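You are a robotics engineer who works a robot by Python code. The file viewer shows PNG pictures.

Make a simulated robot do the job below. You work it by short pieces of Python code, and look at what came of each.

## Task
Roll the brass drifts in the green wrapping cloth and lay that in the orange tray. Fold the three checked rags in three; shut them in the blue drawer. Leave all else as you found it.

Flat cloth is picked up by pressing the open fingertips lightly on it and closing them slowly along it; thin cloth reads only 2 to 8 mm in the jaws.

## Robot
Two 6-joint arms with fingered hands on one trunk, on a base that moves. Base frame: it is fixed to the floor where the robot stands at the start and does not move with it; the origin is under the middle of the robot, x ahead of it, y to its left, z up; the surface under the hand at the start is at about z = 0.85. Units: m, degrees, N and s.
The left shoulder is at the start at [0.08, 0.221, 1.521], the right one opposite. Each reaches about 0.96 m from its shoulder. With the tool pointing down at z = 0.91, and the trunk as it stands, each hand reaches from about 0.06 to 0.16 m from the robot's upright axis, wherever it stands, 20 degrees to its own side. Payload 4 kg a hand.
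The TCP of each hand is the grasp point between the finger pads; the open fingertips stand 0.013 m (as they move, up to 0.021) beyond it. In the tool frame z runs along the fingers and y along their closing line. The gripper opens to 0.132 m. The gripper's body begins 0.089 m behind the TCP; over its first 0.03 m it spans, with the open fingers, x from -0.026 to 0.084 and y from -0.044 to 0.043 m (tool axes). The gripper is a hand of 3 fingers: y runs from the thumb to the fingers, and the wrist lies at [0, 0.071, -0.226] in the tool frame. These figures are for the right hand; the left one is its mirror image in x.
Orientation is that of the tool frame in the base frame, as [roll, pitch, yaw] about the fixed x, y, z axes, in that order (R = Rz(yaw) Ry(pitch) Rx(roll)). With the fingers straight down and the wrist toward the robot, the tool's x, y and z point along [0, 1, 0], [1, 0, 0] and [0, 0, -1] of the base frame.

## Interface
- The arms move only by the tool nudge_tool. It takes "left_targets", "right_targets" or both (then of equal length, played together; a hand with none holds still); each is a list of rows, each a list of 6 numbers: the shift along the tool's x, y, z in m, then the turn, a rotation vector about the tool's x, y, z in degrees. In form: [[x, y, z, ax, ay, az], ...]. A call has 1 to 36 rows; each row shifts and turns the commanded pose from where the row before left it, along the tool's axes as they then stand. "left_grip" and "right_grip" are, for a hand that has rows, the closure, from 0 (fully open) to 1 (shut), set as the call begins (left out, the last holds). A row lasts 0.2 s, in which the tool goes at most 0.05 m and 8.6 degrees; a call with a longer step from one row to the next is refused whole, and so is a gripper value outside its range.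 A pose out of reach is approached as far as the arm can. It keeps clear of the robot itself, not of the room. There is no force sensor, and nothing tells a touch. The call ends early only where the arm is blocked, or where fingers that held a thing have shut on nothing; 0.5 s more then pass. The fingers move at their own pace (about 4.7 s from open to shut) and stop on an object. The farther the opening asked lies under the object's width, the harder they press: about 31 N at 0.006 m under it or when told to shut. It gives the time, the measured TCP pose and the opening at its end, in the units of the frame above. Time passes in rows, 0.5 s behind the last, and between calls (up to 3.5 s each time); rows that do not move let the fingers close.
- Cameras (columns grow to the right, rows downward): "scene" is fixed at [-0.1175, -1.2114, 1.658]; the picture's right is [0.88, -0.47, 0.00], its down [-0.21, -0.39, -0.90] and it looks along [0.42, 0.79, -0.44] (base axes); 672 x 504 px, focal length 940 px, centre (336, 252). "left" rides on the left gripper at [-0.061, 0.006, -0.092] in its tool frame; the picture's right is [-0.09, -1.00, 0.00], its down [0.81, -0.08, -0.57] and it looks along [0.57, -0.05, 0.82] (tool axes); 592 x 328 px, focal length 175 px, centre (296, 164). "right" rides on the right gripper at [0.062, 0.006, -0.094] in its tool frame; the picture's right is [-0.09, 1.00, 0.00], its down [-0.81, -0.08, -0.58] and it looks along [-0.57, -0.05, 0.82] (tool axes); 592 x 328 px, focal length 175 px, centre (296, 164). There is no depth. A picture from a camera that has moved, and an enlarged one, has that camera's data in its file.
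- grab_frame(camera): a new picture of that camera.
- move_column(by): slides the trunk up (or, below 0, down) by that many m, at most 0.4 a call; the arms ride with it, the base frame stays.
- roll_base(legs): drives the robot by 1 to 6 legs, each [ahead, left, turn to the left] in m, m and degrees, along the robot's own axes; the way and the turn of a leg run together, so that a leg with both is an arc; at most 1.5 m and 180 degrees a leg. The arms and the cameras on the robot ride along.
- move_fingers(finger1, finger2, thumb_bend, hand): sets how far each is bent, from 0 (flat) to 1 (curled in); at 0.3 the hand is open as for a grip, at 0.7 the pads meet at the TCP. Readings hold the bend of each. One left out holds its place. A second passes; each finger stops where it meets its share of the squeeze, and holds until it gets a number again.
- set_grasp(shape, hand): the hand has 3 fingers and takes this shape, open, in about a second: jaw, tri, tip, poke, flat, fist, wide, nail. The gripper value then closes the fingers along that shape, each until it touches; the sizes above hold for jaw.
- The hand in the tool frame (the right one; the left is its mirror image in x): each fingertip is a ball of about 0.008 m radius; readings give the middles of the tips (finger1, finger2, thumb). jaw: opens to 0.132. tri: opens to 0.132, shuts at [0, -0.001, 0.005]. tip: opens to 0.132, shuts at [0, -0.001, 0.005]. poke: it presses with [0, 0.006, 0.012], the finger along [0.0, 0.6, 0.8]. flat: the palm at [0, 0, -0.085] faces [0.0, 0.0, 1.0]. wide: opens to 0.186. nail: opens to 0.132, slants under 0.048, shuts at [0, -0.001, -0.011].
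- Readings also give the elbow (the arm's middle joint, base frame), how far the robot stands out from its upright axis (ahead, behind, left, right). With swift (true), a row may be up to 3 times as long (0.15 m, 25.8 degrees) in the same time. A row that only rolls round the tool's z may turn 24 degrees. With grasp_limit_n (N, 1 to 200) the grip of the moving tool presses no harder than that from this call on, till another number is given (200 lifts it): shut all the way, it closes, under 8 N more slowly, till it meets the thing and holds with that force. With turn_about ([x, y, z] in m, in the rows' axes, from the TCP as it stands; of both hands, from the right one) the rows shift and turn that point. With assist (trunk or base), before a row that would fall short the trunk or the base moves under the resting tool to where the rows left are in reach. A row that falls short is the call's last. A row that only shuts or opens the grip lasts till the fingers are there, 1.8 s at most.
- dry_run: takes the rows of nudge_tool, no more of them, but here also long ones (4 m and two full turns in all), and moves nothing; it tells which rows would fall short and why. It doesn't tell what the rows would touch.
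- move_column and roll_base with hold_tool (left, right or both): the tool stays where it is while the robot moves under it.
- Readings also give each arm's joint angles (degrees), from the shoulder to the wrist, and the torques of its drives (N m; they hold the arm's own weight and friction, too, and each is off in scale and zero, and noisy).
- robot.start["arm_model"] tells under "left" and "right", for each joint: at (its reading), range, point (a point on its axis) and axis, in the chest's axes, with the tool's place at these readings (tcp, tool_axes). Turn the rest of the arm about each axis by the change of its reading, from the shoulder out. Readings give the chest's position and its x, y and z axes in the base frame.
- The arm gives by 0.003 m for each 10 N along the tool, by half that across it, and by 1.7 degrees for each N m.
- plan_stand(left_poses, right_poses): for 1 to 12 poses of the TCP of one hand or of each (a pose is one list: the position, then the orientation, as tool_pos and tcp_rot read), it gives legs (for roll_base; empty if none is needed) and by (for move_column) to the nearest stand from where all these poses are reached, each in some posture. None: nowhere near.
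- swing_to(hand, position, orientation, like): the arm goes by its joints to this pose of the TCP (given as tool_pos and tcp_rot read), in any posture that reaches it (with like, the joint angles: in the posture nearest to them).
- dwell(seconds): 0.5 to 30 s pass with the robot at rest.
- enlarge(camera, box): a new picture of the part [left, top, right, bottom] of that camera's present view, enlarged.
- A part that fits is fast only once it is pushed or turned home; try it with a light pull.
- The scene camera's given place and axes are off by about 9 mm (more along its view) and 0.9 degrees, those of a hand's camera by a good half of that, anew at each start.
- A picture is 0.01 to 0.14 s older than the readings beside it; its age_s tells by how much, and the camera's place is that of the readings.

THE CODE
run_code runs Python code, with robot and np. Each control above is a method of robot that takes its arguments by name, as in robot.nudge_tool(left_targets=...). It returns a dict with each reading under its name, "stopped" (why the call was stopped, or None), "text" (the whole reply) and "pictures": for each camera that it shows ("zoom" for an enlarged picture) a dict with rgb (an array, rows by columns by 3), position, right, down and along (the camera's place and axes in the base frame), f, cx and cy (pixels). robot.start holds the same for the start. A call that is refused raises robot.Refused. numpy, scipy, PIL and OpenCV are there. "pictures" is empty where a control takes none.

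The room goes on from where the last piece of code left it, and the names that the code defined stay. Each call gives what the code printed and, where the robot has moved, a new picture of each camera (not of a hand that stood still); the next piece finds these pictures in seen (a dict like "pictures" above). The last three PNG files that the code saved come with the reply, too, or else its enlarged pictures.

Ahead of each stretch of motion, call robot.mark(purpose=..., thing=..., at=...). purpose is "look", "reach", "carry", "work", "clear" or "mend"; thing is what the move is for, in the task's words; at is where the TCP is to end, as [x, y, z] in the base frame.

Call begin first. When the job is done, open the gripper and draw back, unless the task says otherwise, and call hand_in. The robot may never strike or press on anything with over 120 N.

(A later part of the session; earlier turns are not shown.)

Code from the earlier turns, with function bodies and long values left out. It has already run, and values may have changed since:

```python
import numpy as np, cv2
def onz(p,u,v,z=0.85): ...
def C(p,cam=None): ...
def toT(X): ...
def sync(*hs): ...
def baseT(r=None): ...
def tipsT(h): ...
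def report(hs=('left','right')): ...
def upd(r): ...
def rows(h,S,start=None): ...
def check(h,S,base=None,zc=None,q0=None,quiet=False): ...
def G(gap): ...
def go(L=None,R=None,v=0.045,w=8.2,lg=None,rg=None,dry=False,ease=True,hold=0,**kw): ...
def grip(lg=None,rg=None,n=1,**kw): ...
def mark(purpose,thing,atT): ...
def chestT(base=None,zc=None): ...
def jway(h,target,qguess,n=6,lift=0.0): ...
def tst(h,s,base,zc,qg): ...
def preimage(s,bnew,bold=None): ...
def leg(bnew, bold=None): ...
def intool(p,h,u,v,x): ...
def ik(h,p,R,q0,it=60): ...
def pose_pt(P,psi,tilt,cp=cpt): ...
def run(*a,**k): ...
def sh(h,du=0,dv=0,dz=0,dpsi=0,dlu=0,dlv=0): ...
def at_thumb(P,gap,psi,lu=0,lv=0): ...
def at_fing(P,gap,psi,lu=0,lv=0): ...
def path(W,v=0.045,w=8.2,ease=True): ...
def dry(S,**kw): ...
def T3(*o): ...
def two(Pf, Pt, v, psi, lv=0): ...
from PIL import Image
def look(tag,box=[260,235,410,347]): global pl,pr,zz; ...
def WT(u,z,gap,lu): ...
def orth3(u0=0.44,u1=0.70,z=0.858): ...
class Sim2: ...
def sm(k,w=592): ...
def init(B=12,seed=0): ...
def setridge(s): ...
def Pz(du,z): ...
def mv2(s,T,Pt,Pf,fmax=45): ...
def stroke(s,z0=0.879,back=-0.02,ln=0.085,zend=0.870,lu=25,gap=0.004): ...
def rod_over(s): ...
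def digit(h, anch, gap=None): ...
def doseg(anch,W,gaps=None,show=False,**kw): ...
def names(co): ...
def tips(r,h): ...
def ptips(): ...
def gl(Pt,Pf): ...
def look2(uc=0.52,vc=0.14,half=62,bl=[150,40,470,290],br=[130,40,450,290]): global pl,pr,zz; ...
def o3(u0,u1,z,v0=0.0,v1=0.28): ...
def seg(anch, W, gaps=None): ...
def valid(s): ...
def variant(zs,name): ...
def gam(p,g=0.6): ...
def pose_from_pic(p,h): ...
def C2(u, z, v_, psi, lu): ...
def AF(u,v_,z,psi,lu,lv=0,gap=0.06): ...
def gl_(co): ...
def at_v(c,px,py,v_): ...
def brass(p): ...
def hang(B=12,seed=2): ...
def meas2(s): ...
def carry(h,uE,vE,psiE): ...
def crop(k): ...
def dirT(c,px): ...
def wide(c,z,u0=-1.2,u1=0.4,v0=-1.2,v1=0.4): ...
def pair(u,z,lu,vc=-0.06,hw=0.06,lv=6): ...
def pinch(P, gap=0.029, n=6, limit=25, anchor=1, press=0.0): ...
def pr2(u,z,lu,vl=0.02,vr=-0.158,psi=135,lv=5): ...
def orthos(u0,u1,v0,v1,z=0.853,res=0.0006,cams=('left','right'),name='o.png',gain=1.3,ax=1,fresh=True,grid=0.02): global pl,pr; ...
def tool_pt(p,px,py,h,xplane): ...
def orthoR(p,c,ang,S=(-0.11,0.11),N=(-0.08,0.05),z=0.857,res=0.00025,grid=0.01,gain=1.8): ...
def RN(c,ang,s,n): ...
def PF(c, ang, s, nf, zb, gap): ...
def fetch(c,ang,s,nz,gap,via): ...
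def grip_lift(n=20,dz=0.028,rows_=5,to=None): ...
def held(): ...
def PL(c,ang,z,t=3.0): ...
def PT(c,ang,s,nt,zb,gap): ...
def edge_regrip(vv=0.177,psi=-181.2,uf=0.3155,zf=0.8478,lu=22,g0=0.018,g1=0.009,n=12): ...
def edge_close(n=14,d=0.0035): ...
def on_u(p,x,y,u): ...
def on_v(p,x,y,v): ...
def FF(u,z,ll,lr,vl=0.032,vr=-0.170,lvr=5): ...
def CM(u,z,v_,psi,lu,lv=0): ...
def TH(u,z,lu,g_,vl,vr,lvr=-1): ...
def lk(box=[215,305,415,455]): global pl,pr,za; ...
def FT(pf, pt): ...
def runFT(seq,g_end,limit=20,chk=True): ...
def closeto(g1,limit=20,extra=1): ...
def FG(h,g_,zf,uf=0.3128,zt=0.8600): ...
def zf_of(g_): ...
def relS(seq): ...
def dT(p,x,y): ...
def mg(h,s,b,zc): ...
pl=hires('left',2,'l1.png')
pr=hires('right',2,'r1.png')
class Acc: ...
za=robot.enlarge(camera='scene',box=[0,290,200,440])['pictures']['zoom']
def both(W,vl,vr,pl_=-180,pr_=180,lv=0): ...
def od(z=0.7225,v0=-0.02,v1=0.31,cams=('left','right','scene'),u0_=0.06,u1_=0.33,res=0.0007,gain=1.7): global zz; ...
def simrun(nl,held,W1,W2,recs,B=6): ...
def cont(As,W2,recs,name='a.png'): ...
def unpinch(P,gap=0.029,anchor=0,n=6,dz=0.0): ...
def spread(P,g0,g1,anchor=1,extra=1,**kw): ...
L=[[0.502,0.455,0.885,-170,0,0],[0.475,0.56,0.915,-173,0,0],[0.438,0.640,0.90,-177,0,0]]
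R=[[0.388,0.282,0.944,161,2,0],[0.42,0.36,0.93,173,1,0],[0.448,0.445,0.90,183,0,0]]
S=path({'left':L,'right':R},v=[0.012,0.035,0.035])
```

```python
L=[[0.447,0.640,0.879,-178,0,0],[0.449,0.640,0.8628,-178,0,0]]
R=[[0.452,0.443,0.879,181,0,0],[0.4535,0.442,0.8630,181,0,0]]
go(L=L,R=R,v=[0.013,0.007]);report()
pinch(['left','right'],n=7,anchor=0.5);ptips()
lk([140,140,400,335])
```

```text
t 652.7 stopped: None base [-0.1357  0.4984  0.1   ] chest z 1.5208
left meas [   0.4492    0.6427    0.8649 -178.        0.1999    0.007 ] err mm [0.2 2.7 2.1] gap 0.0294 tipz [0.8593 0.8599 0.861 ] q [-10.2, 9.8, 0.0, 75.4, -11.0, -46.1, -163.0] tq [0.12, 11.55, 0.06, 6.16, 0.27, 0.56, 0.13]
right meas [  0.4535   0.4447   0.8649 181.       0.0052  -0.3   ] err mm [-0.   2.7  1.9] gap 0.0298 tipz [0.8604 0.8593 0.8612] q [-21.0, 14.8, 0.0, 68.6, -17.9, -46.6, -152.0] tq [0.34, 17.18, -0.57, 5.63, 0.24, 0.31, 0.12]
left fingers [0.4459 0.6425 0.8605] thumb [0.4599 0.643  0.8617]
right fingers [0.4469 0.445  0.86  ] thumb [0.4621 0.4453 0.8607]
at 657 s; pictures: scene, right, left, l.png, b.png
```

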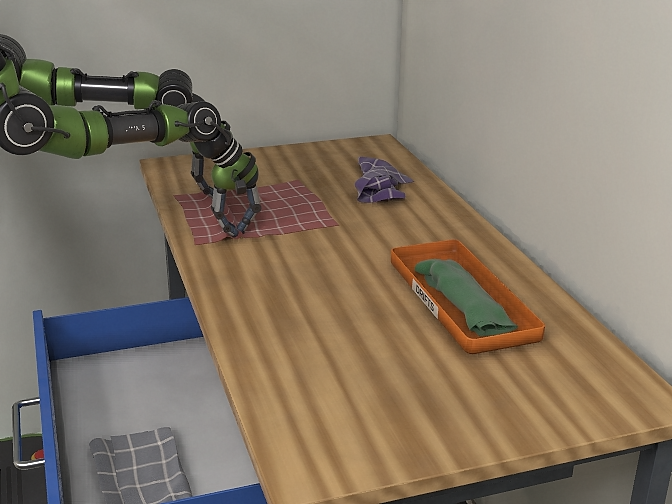

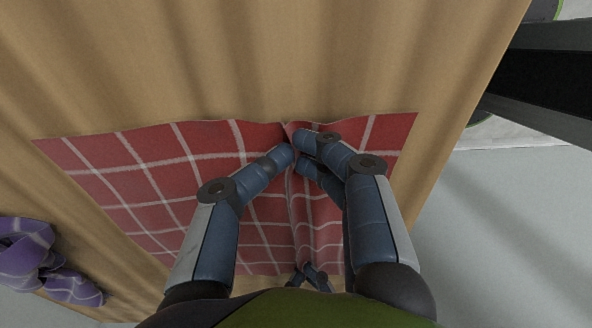

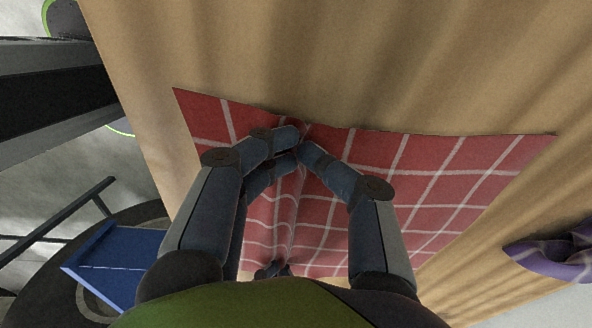

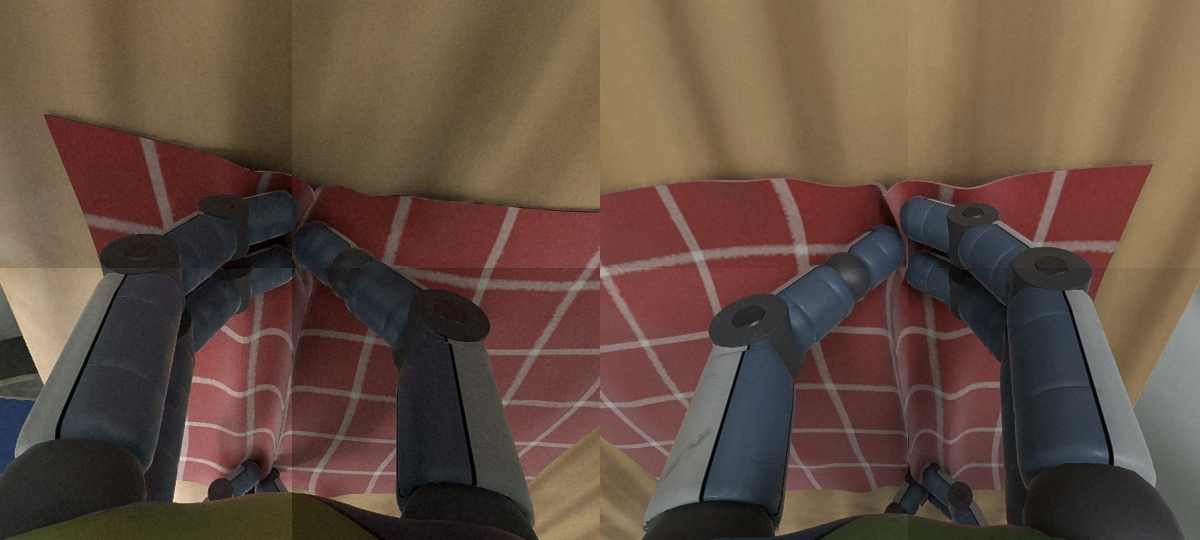

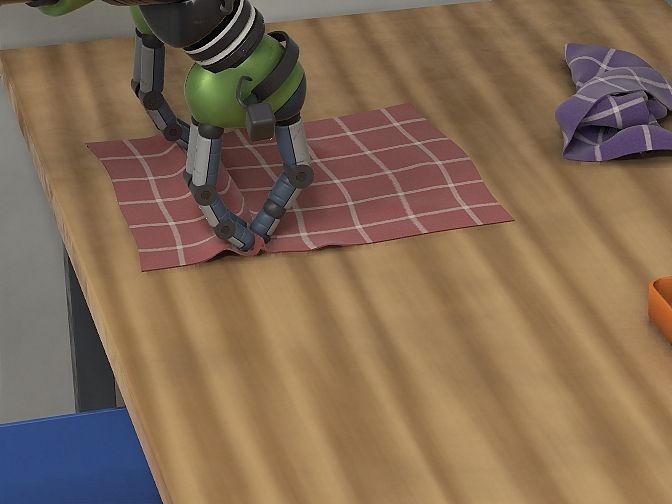

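```python
mark('carry','red checked rag',[0.26,0.153,1.09])
L=[[0.449,0.6392,0.873,-178,0,0],[0.449,0.636,0.93,-179,3,0],[0.43,0.625,1.02,-179,12,0],[0.38,0.607,1.085,-179,15,0],[0.325,0.594,1.095,-179,12,0]]
R=[[0.4535,0.443,0.873,181,0,0],[0.452,0.441,0.93,180,3,0],[0.43,0.430,1.02,179,12,0],[0.38,0.412,1.085,179,15,0],[0.325,0.399,1.095,179,12,0]]
S=path({'left':L,'right':R},v=[0.006,0.018,0.028,0.025,0.02])
if dry(S):
    run(S);report()
    r=upd(robot.roll_base(legs=[leg([-0.20,0.153,0])]));print(r['stopped']);sync();report();lk([20,100,380,370])
```

```text
left n 16 margins [10, 9, 9, 8, 7, 7, 8, 8, 9, 9, 10, 11, 12, 13, 14, 15] qend [ -26.   -8.  132.  -21.  -76. -157.] max dq [2. 2. 6. 2. 3. 1.] elbow/wrist max u,v [0.05 0.73 0.38 0.64]
right n 16 margins [19, 19, 18, 18, 18, 18, 18, 18, 17, 16, 16, 15, 15, 14, 14, 14] qend [ -25.   -8.  132.  -20.  -76. -158.] max dq [1. 2. 7. 1. 2. 1.] elbow/wrist max u,v [0.07 0.32 0.39 0.44]
every row is in reach
t 660.9 stopped: None base [-0.1357  0.4984  0.1   ] chest z 1.5206
left meas [   0.3247    0.5969    1.0955 -179.169    11.803    -0.131 ] err mm [-0.3  2.9  0.5] gap 0.0 tipz [1.0892 1.0895 1.0943] q [-24.8, -8.2, 0.0, 131.9, -20.4, -75.6, -158.0] tq [0.41, 5.57, 0.12, 8.0, -0.36, 0.69, -0.07]
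right meas [  0.3245   0.4021   1.0952 179.1105  11.997   -0.287 ] err mm [-0.5  3.1  0.2] gap 0.0 tipz [1.0879 1.088  1.0917] q [-26.0, -8.0, 0.0, 131.6, -21.6, -75.8, -157.1] tq [1.16, 8.21, -0.7, 7.71, -0.46, 0.45, 0.07]
None
t 663.4 stopped: None base [-0.2019  0.1502  0.2   ] chest z 1.5206
left meas [   0.2593    0.2537    1.0948 -179.0587   11.8048   -0.2089] err mm [0. 0. 0.] gap 0.0 tipz [1.0885 1.0888 1.0936] q [-24.8, -8.2, 0.0, 131.9, -20.4, -75.6, -158.0] tq [0.15, 5.75, 0.3, 8.01, -0.34, 0.66, -0.05]
right meas [  0.2595   0.059    1.0952 179.221   11.9961  -0.3646] err mm [0. 0. 0.] gap 0.0 tipz [1.0879 1.088  1.0917] q [-26.0, -7.9, 0.0, 131.5, -21.6, -75.8, -157.2] tq [0.57, 8.4, 0.72, 6.74, -0.55, 0.43, -0.1]
at 664 s; pictures: scene, right, left, l.png, b.png
```

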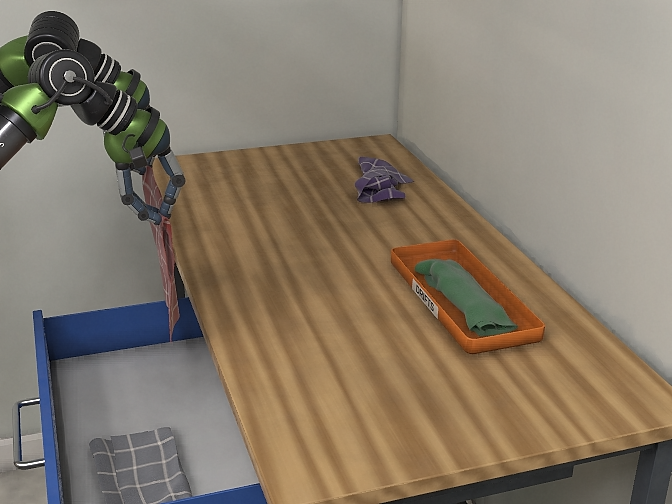

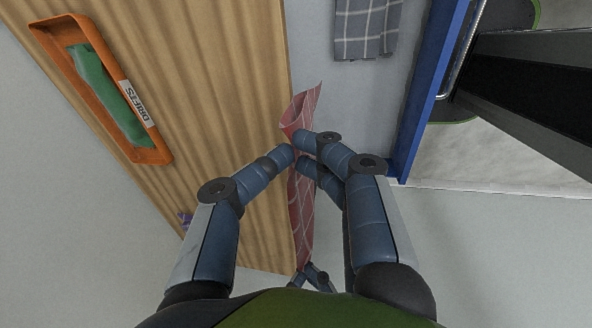

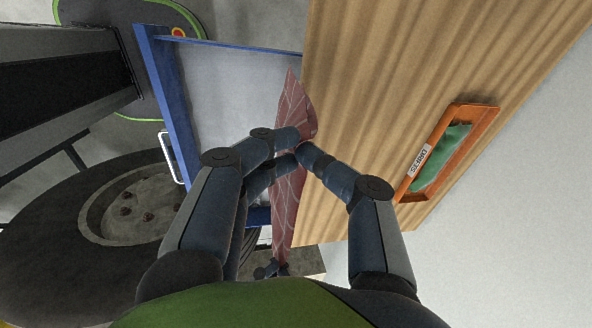

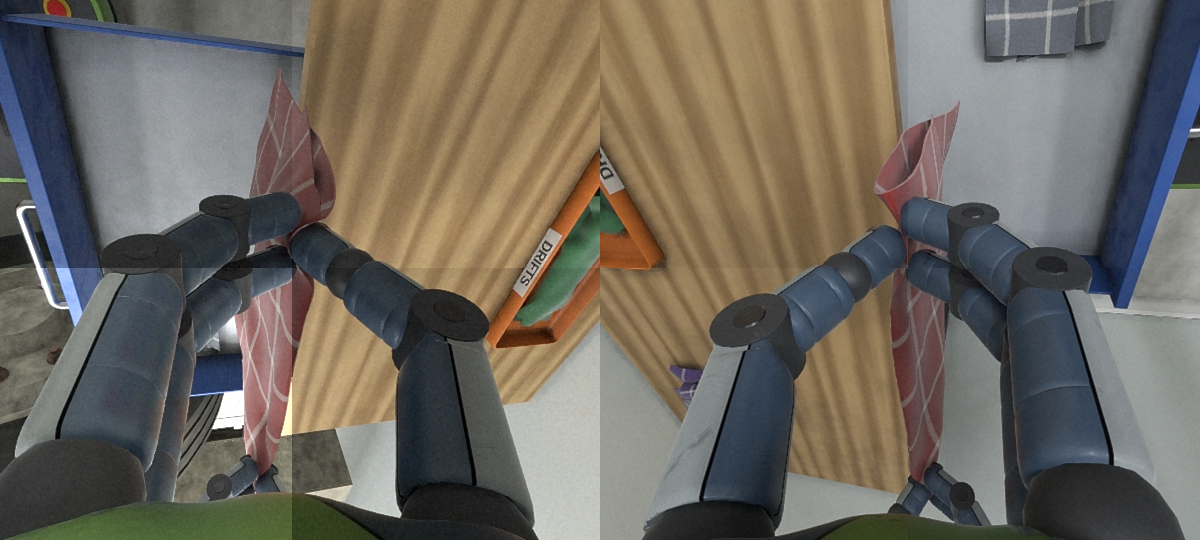

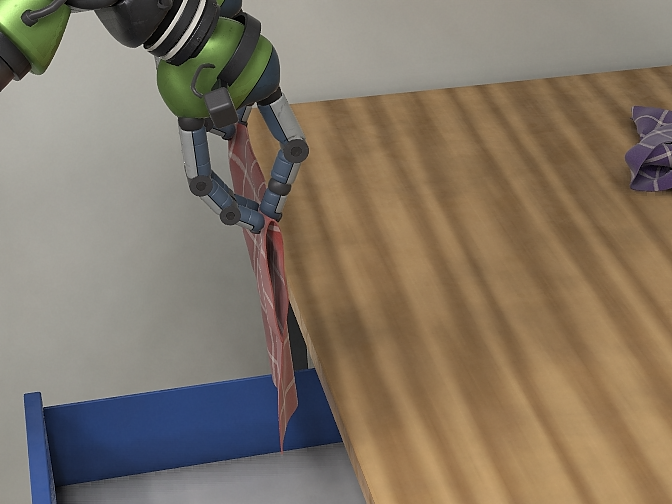

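```python
zC=C(za,'scene');lC=C(pl);rC=C(pr)
print('right bottom',T3((zC,281,453),(rC,644,161)))
print('left bottom', on_u(lC,579,127,0.275),on_u(lC,579,127,0.28))
zb=robot.enlarge(camera='scene',box=[95,205,255,345])['pictures']['zoom'];Image.fromarray(gam(zb,0.75)).save('b.png')
zl=robot.enlarge(camera='left',box=[240,55,340,145])['pictures']['zoom'];zr=robot.enlarge(camera='right',box=[250,65,350,155])['pictures']['zoom']
Image.fromarray(np.hstack([gam(zl,0.6),gam(zr,0.6)])).save('l.png')
```

```text
right bottom (array([0.2567, 0.0453, 0.8737]), [0.0001, 0.0001])
left bottom [0.275  0.2995 0.9679] [0.28   0.297  0.9412]
at 664 s; pictures: b.png, l.png
```

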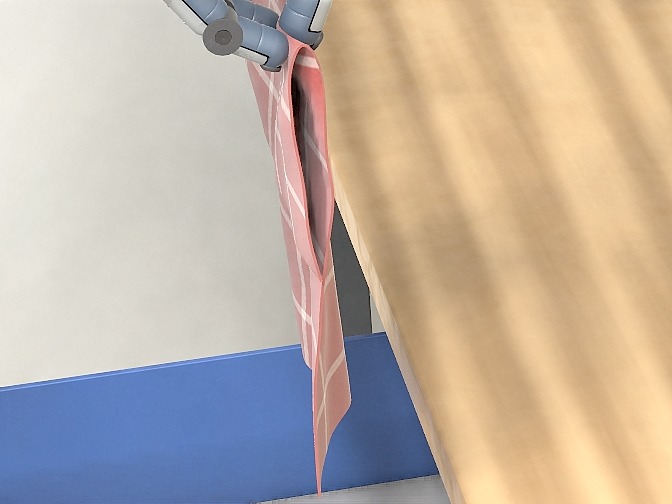

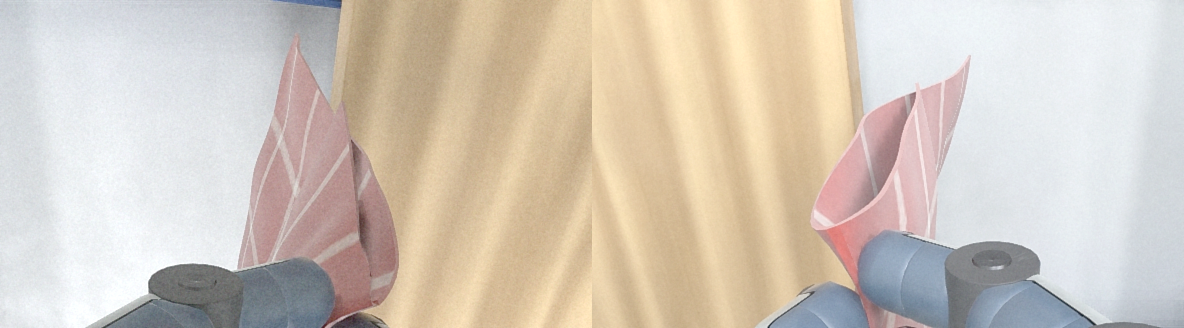

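```python
zC=C(zb,'scene');zrC=C(zr,'right');zlC=C(zl,'left')
print('short right',T3((zC,322,283),(zrC,917-592,84)),'long right',T3((zC,319,494),(zrC,970-592,56)))
print('apex',T3((zC,300,46),(zrC,813-592,222)))
print([toT(onz(zlC,296,37,z)).round(4) for z in (0.99,0.875)],[toT(onz(zlC,343,104,z)).round(4) for z in (0.99,0.875)])
```

```text
short right (array([0.2626, 0.0318, 0.9849]), [0.0003, 0.0003]) long right (array([0.2557, 0.0433, 0.8759]), [0.0005, 0.0005])
apex (array([0.2627, 0.0318, 1.0942]), [0.0016, 0.0016])
[array([0.2711, 0.2976, 0.99  ]), array([0.2931, 0.286 , 0.875 ])] [array([0.2879, 0.2805, 0.99  ]), array([0.3189, 0.2595, 0.875 ])]
at 664 s; pictures: none, as the robot has not moved
```

```python
vl,vr=0.2415,0.0468
mark('work','red checked rag (fold in three in the blue drawer)',[0.225,0.144,0.753])
W=[(0.268,0.99,8),(0.266,0.9495,7),(0.248,0.9395,6),(0.212,0.9315,5),(0.172,0.9065,2),(0.104,0.837,-3),(0.106,0.829,-3),(0.124,0.821,-3),(0.145,0.816,-3),(0.175,0.806,-4),(0.198,0.787,-5)]
S=path(both(W,vl,vr),v=[0.03,0.02,0.012,0.014,0.016,0.018,0.010,0.012,0.013,0.014,0.014])
if dry(S):
    run(S);report();lk([60,330,240,465]);od(z=0.724,res=0.0006,u0_=0.08,u1_=0.29,v0=-0.01,v1=0.30,cams=('left','right'),gain=1.6)
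```

```text
left n 29 margins [14, 15, 17, 18, 19, 20, 21, 22, 23, 24, 26, 27, 29, 30, 32, 34, 36, 38, 40, 42, 41, 39, 37, 36, 33, 31, 30, 29, 29] qend [ -26.   -9.   84.  -21.  -45. -143.] max dq [2. 2. 4. 1. 4. 2.] elbow/wrist max u,v [-0.13  0.45  0.17  0.25]
right n 29 margins [15, 15, 15, 16, 17, 18, 19, 20, 21, 22, 23, 25, 26, 27, 29, 31, 33, 35, 37, 39, 38, 36, 34, 33, 31, 28, 27, 26, 26] qend [ -23.  -10.   85.  -19.  -44. -146.] max dq [2. 2. 4. 1. 4. 2.] elbow/wrist max u,v [-0.13 -0.08  0.17  0.06]
every row is in reach
t 671.1 stopped: None base [-0.202   0.1497  0.2   ] chest z 1.5206
left meas [   0.1978    0.2401    0.7869 -179.9958   -4.8       0.0998] err mm [-0.2 -1.4 -0.1] gap 0.0 tipz [0.7819 0.7815 0.7832] q [-26.4, -9.2, 0.0, 84.0, -21.5, -44.6, -142.3] tq [0.94, 5.87, 0.21, 7.25, -0.2, 0.4, -0.07]
right meas [  0.1983   0.0454   0.7865 180.1043  -4.9002   0.0912] err mm [ 0.3 -1.4 -0.5] gap 0.0 tipz [0.7814 0.7817 0.7812] q [-23.2, -10.2, 0.0, 84.9, -19.2, -43.3, -146.4] tq [0.06, 6.59, -0.94, 6.7, -0.31, 0.24, 0.08]
at 671 s; pictures: scene, right, left, l.png, b.png, o.png
```

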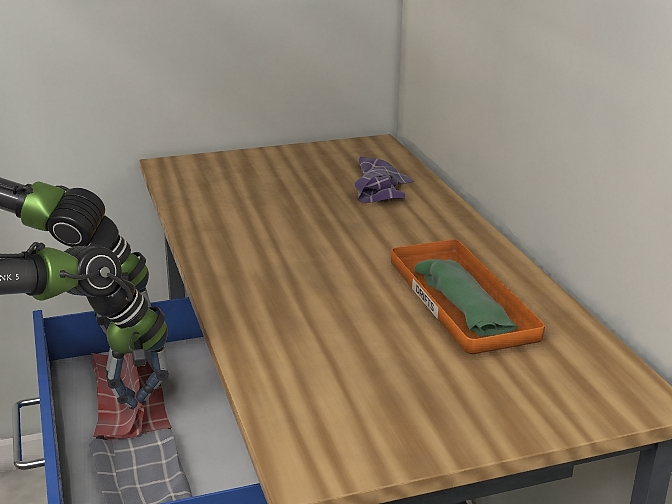

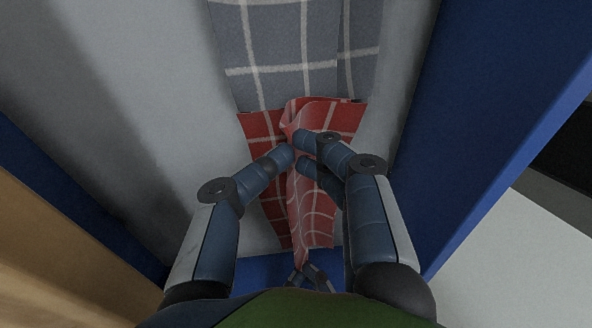

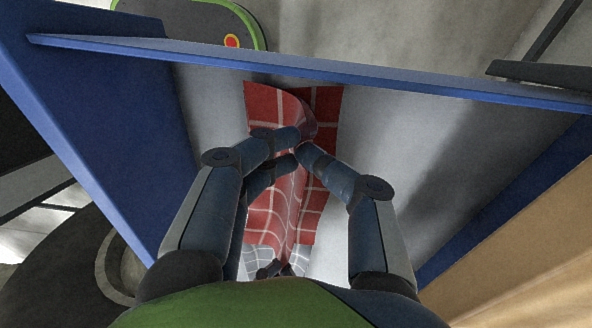

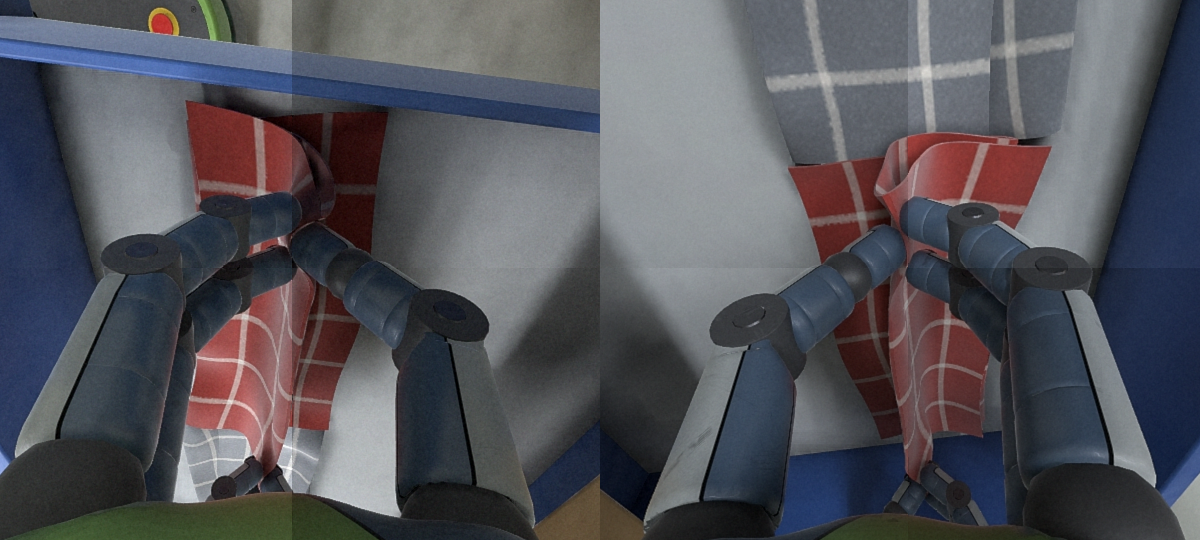

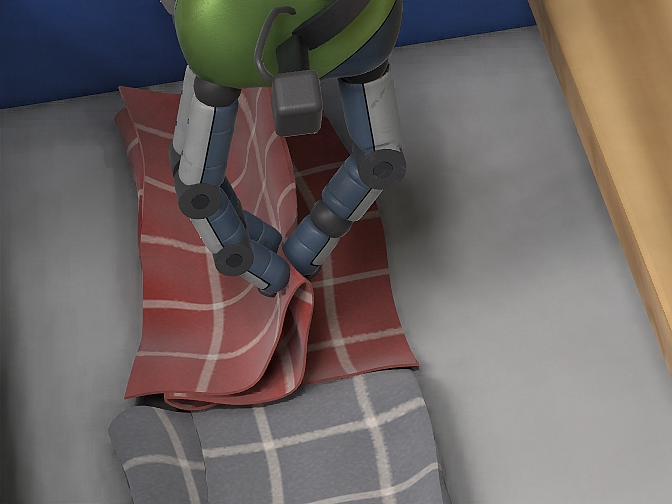

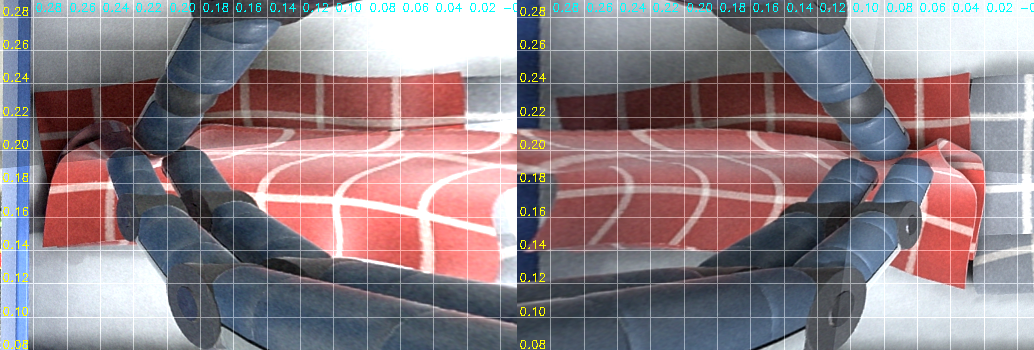

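```python
W=[(0.217,0.772,-7),(0.230,0.753,-9)]
run(path(both(W,vl,vr),v=0.011));report();lk([60,330,240,465]);od(z=0.724,res=0.0006,u0_=0.08,u1_=0.29,v0=-0.01,v1=0.30,cams=('left','right'),gain=1.6)
```

```text
t 672.9 stopped: None base [-0.202   0.1497  0.2   ] chest z 1.5206
left meas [   0.2299    0.2399    0.753  -180.0078   -8.9      -0.0992] err mm [-0.1 -1.6  0. ] gap 0.0 tipz [0.7484 0.7479 0.7487] q [-22.7, -0.4, 0.0, 69.4, -17.5, -41.1, -147.0] tq [0.96, 7.98, 0.4, 6.76, -0.13, 0.45, -0.08]
right meas [  0.2301   0.0456   0.7531 180.1156  -8.9004   0.1829] err mm [ 0.1 -1.2  0.1] gap 0.0 tipz [0.7485 0.7489 0.7475] q [-20.0, -1.4, 0.0, 70.5, -15.6, -40.5, -150.7] tq [-0.18, 10.7, -0.54, 6.77, -0.36, 0.37, 0.05]
at 673 s; pictures: scene, right, left, l.png, b.png, o.png
```

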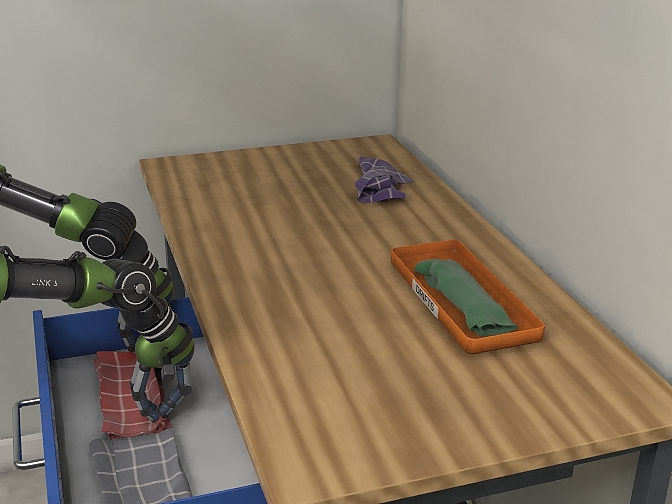

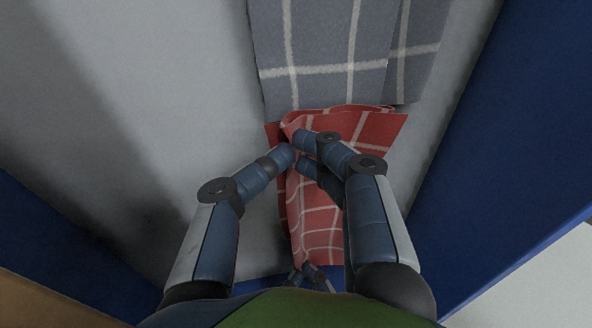

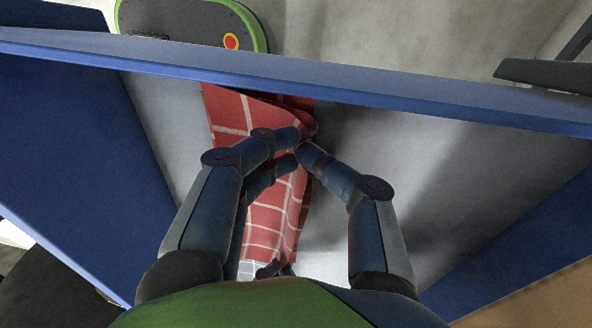

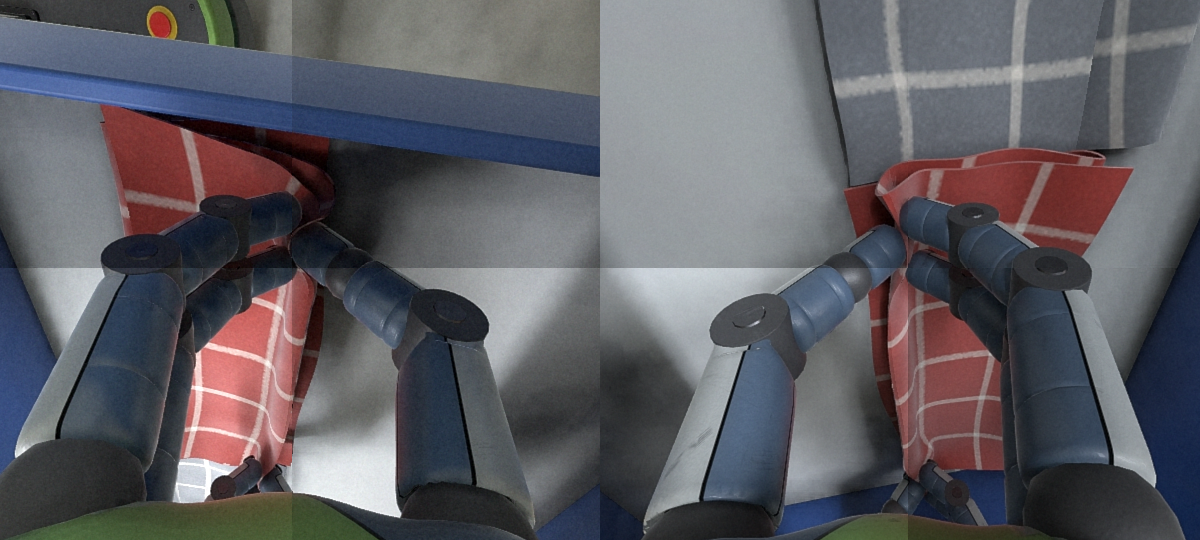

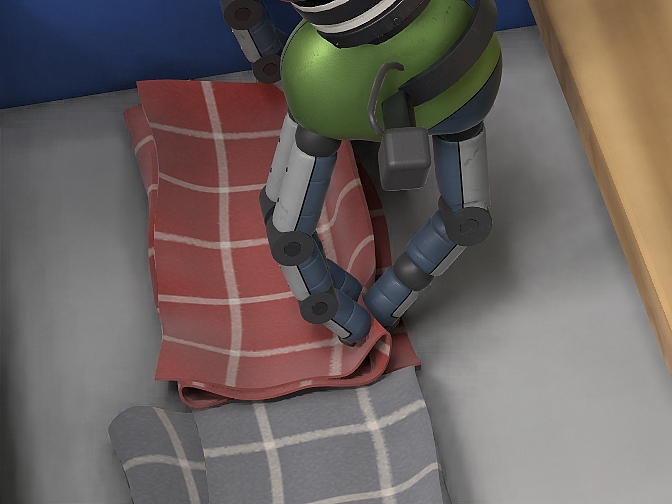

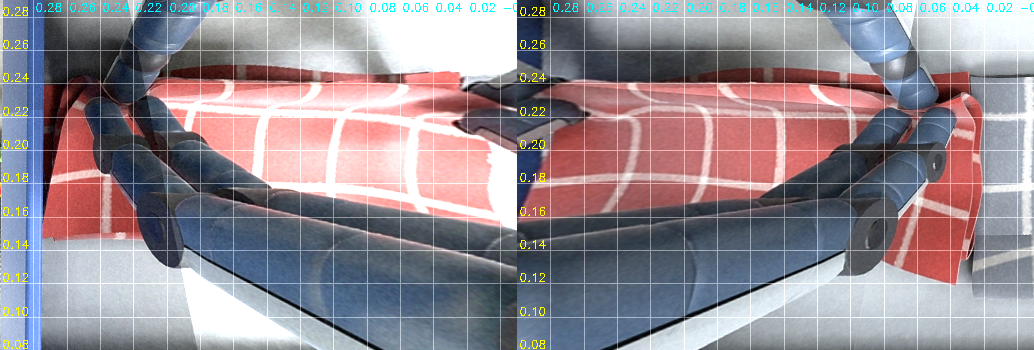

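```python
mark('clear','red checked rag',[0.245,0.144,0.79])
unpinch(['left','right'],gap=0.022,anchor=1,n=5,dz=0.002)
W=[(0.248,0.764,-5),(0.248,0.79,3)]
run(path(both(W,vl,vr),v=[0.006,0.014]));report();lk([60,330,240,465]);od(z=0.724,res=0.0006,u0_=0.08,u1_=0.29,v0=-0.01,v1=0.30,cams=('left','right'),gain=1.6)
```

```text
t 675.7 stopped: None base [-0.202   0.1497  0.2   ] chest z 1.5206
left meas [   0.2483    0.2397    0.79   -179.9054    3.0997    0.2052] err mm [ 0.3 -1.8  0. ] gap 0.023 tipz [0.7842 0.7837 0.7868] q [-24.9, -6.2, 0.0, 80.1, -28.8, -37.1, -137.6] tq [0.27, 6.4, 0.13, 7.71, -0.15, 0.59, -0.01]
right meas [  0.2487   0.0464   0.7898 180.0899   2.8993   0.4047] err mm [ 0.7 -0.4 -0.2] gap 0.0221 tipz [0.7825 0.784  0.7863] q [-21.8, -7.2, 0.0, 81.0, -25.3, -35.5, -142.4] tq [-0.14, 8.16, 0.05, 7.79, -0.26, 0.37, 0.01]
at 676 s; pictures: scene, right, left, l.png, b.png, o.png
```

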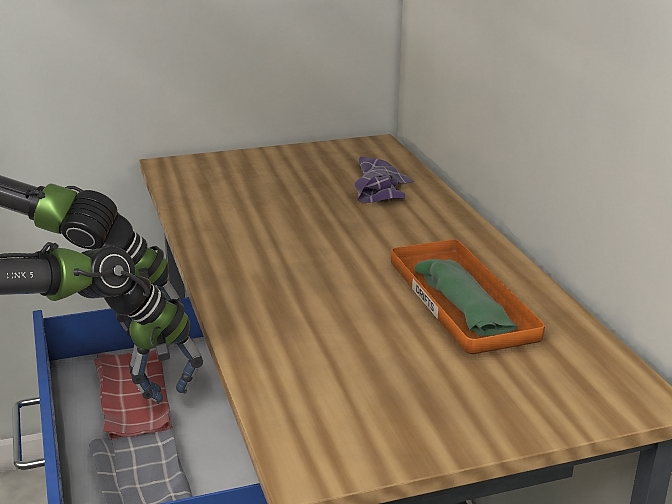

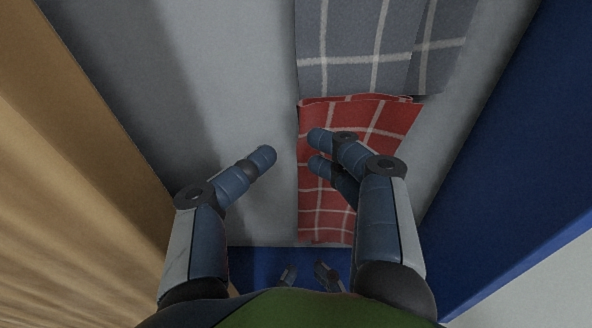

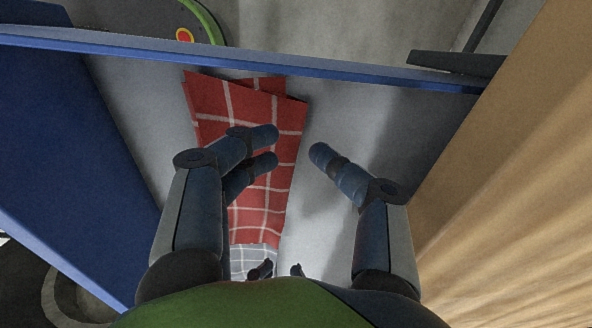

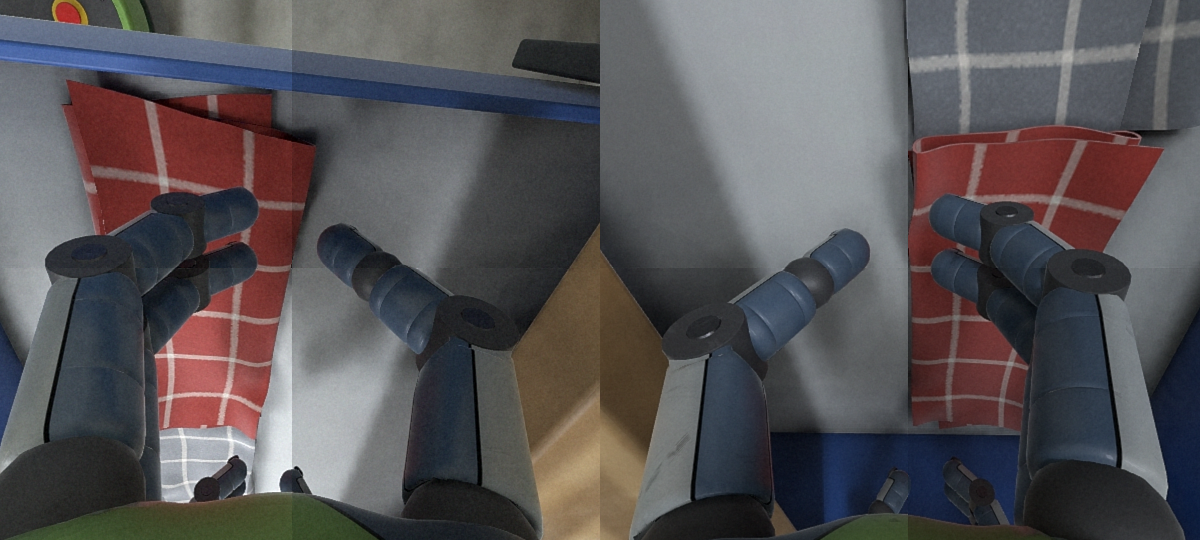

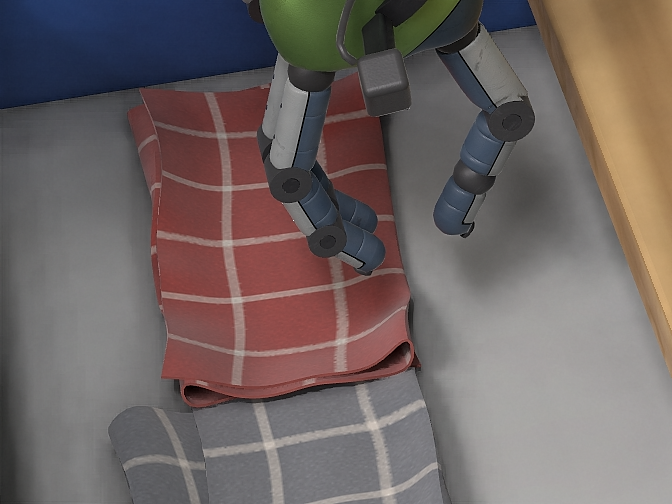

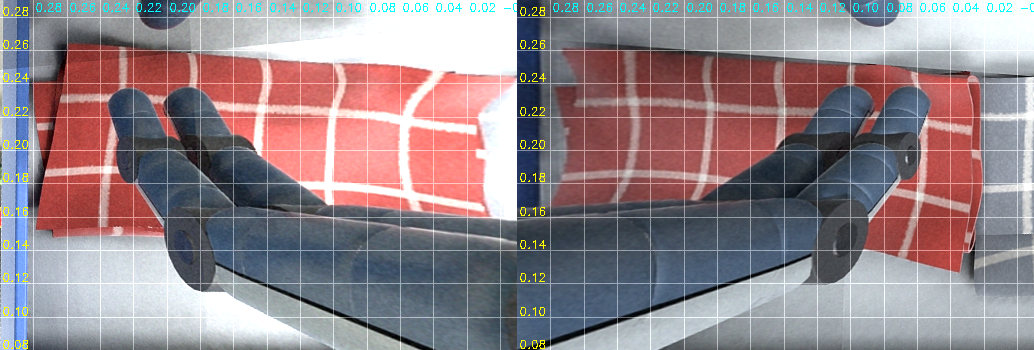

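```python
mark('carry','red checked rag (to the back of the drawer)',[0.305,0.15,0.738])
sync()
def FF(W,vl,vr,g=0.0): return {'left':[AF(u,vl,z,-180,lu,0,g) for u,z,lu in W],'right':[AF(u-0.004,vr,z,180,lu,0,g) for u,z,lu in W]}
S=path(FF([(0.195,0.772,13),(0.178,0.752,19),(0.177,0.7305,20)],0.228,0.075),v=[0.022,0.014,0.008],w=4)
if dry(S):
    run(S,lg=1.0,rg=1.0,grasp_limit_n=10);report();ptips()
    S=path(FF([(0.235,0.7305,30)],0.228,0.075),v=0.012,w=3)
    if dry(S):
        run(S);report();ptips();lk([60,330,270,488])
```

```text
left n 9 margins [37, 46, 53, 51, 50, 50, 51, 52, 52] qend [-42. -14.  71. -83. -36. -74.] max dq [ 4.  3.  3. 11.  1. 13.] elbow/wrist max u,v [-0.13  0.41  0.15  0.24]
right n 9 margins [34, 45, 53, 51, 50, 50, 51, 52, 52] qend [-43. -14.  71. -83. -37. -74.] max dq [ 5.  3.  3. 11.  1. 14.] elbow/wrist max u,v [-0.13 -0.08  0.16  0.08]
every row is in reach
t 678.0 stopped: None base [-0.202   0.1497  0.2   ] chest z 1.5206
left meas [   0.1823    0.2285    0.7377 -180.1826   19.6996   -0.1648] err mm [-0.5  0.5 -0.2] gap 0.0 tipz [0.7321 0.7322 0.7358] q [-41.6, -13.4, 0.0, 69.8, -84.0, -35.0, -73.4] tq [1.11, 3.3, -0.13, 6.18, -0.26, -0.12, -0.14]
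right meas [  0.1786   0.0743   0.7376 179.9534  20.1996  -0.3227] err mm [-0.3 -0.7 -0.3] gap 0.0 tipz [0.7321 0.7315 0.7363] q [-43.2, -13.5, 0.0, 69.6, -84.1, -36.9, -72.4] tq [0.34, 5.65, -0.03, 6.08, -0.48, -0.22, 0.04]
left fingers [0.18   0.2284 0.7322] thumb [0.1863 0.2282 0.7358]
right fingers [0.1779 0.0744 0.7318] thumb [0.1842 0.0744 0.7363]
left n 6 margins [53, 54, 55, 56, 58, 56] qend [ -38.   -8.   59. -108.  -37.  -53.] max dq [1. 1. 3. 5. 1. 4.] elbow/wrist max u,v [-0.13  0.4   0.07  0.23]
right n 6 margins [53, 54, 55, 56, 58, 57] qend [ -39.   -8.   59. -107.  -38.  -53.] max dq [1. 1. 3. 5. 1. 4.] elbow/wrist max u,v [-0.13 -0.08  0.06  0.08]
every row is in reach
t 679.7 stopped: None base [-0.202   0.1497  0.2   ] chest z 1.5206
left meas [   0.2396    0.2285    0.7385 -180.2736   29.5991   -0.2459] err mm [ 0.1  0.5 -0.3] gap 0.0 tipz [0.7323 0.733  0.7381] q [-37.2, -7.0, 0.0, 58.3, -109.4, -36.6, -51.5] tq [1.3, 5.21, 0.02, 6.13, -0.27, -0.4, -0.09]
right meas [  0.2354   0.0744   0.7385 179.9534  29.8997  -0.2337] err mm [-0.1 -0.6 -0.3] gap 0.0 tipz [0.7332 0.7322 0.7387] q [-38.6, -7.2, 0.0, 58.2, -108.3, -38.4, -51.9] tq [0.46, 7.01, -0.76, 5.03, -0.32, -0.52, 0.01]
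left fingers [0.2392 0.2286 0.7326] thumb [0.2425 0.2286 0.7381]
right fingers [0.2357 0.0746 0.7327] thumb [0.2403 0.074  0.7387]
at 680 s; pictures: scene, right, left, l.png, b.png
```

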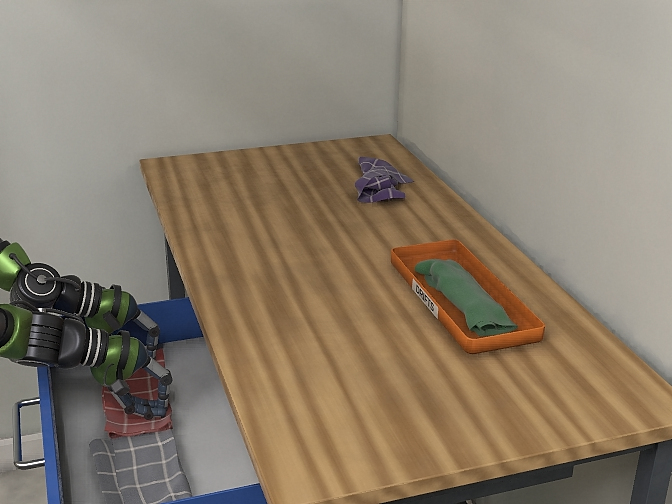

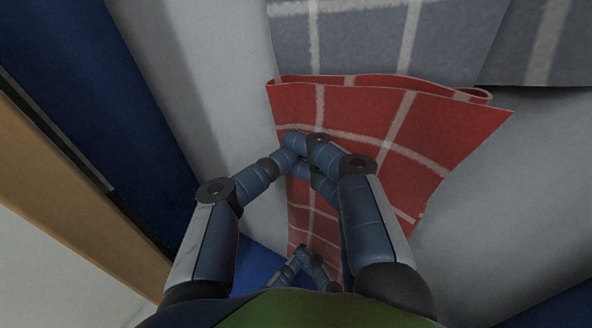

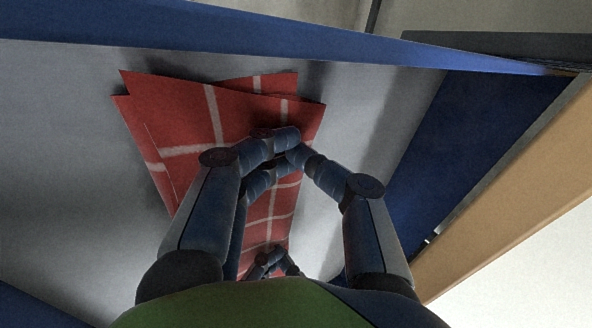

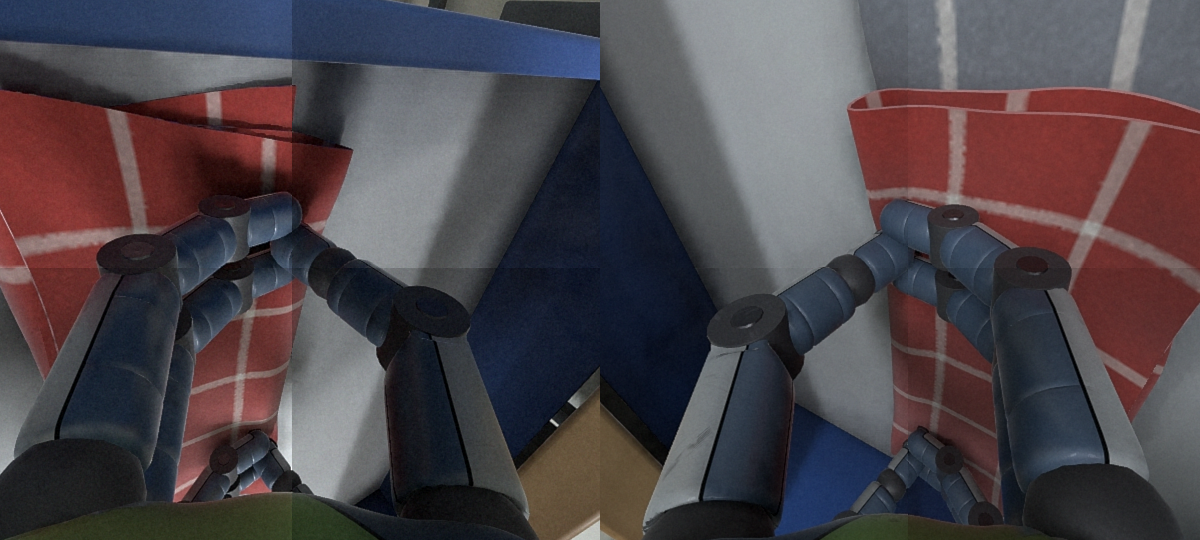

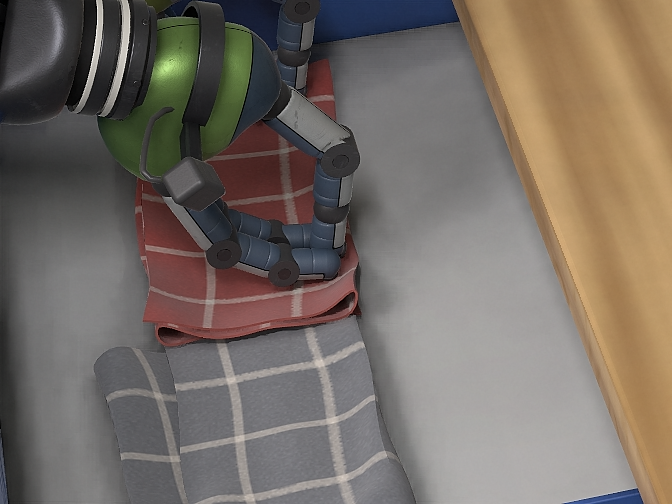

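```python
def TT(W,vl,vr,d=0.004): return {'left':[[u,vl,z,-180,lu,0] for u,z,lu in W],'right':[[u-d,vr,z,180,lu,0] for u,z,lu in W]}
run(path(TT([(0.232,0.748,28),(0.192,0.752,21),(0.183,0.745,20),(0.183,0.7345,20)],0.228,0.075),v=[0.012,0.02,0.012,0.006],w=4));report()
run(path(TT([(0.245,0.735,30)],0.228,0.075),v=0.012,w=3));report();lk([60,330,270,488])
```

```text
t 684.2 stopped: None base [-0.202   0.1497  0.2   ] chest z 1.5207
left meas [   0.1819    0.2283    0.7354 -180.2      19.8999   -0.0695] err mm [-1.1  0.3  0.9] gap 0.0 tipz [0.7295 0.7298 0.7331] q [-41.8, -13.0, 0.0, 68.9, -84.8, -35.2, -72.4] tq [0.93, 2.34, 0.29, 5.71, -0.05, 0.01, -0.09]
right meas [  0.1782   0.0746   0.735  179.8356  20.1992  -0.2622] err mm [-0.8 -0.4  0.5] gap 0.0 tipz [0.7295 0.7302 0.7335] q [-43.2, -13.1, 0.0, 68.7, -84.7, -36.9, -71.5] tq [1.53, 4.36, -0.74, 4.47, -0.24, -0.27, -0.07]
t 686.1 stopped: None base [-0.202   0.1497  0.2   ] chest z 1.5207
left meas [   0.2441    0.2284    0.7356 -180.1733   29.8995   -0.1951] err mm [-0.9  0.4  0.6] gap 0.0 tipz [0.7294 0.7301 0.7338] q [-36.7, -5.9, 0.0, 56.2, -111.4, -36.7, -49.6] tq [0.33, 4.86, 0.13, 4.71, -0.08, -0.44, -0.04]
right meas [  0.2409   0.0744   0.7349 179.8807  30.099   -0.3769] err mm [-0.1 -0.6 -0.1] gap 0.0 tipz [0.7296 0.7301 0.7342] q [-38.0, -5.8, 0.0, 55.8, -110.2, -38.4, -50.1] tq [0.04, 7.29, -0.74, 4.1, -0.35, -0.55, 0.01]
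at 687 s; pictures: scene, right, left, l.png, b.png
```

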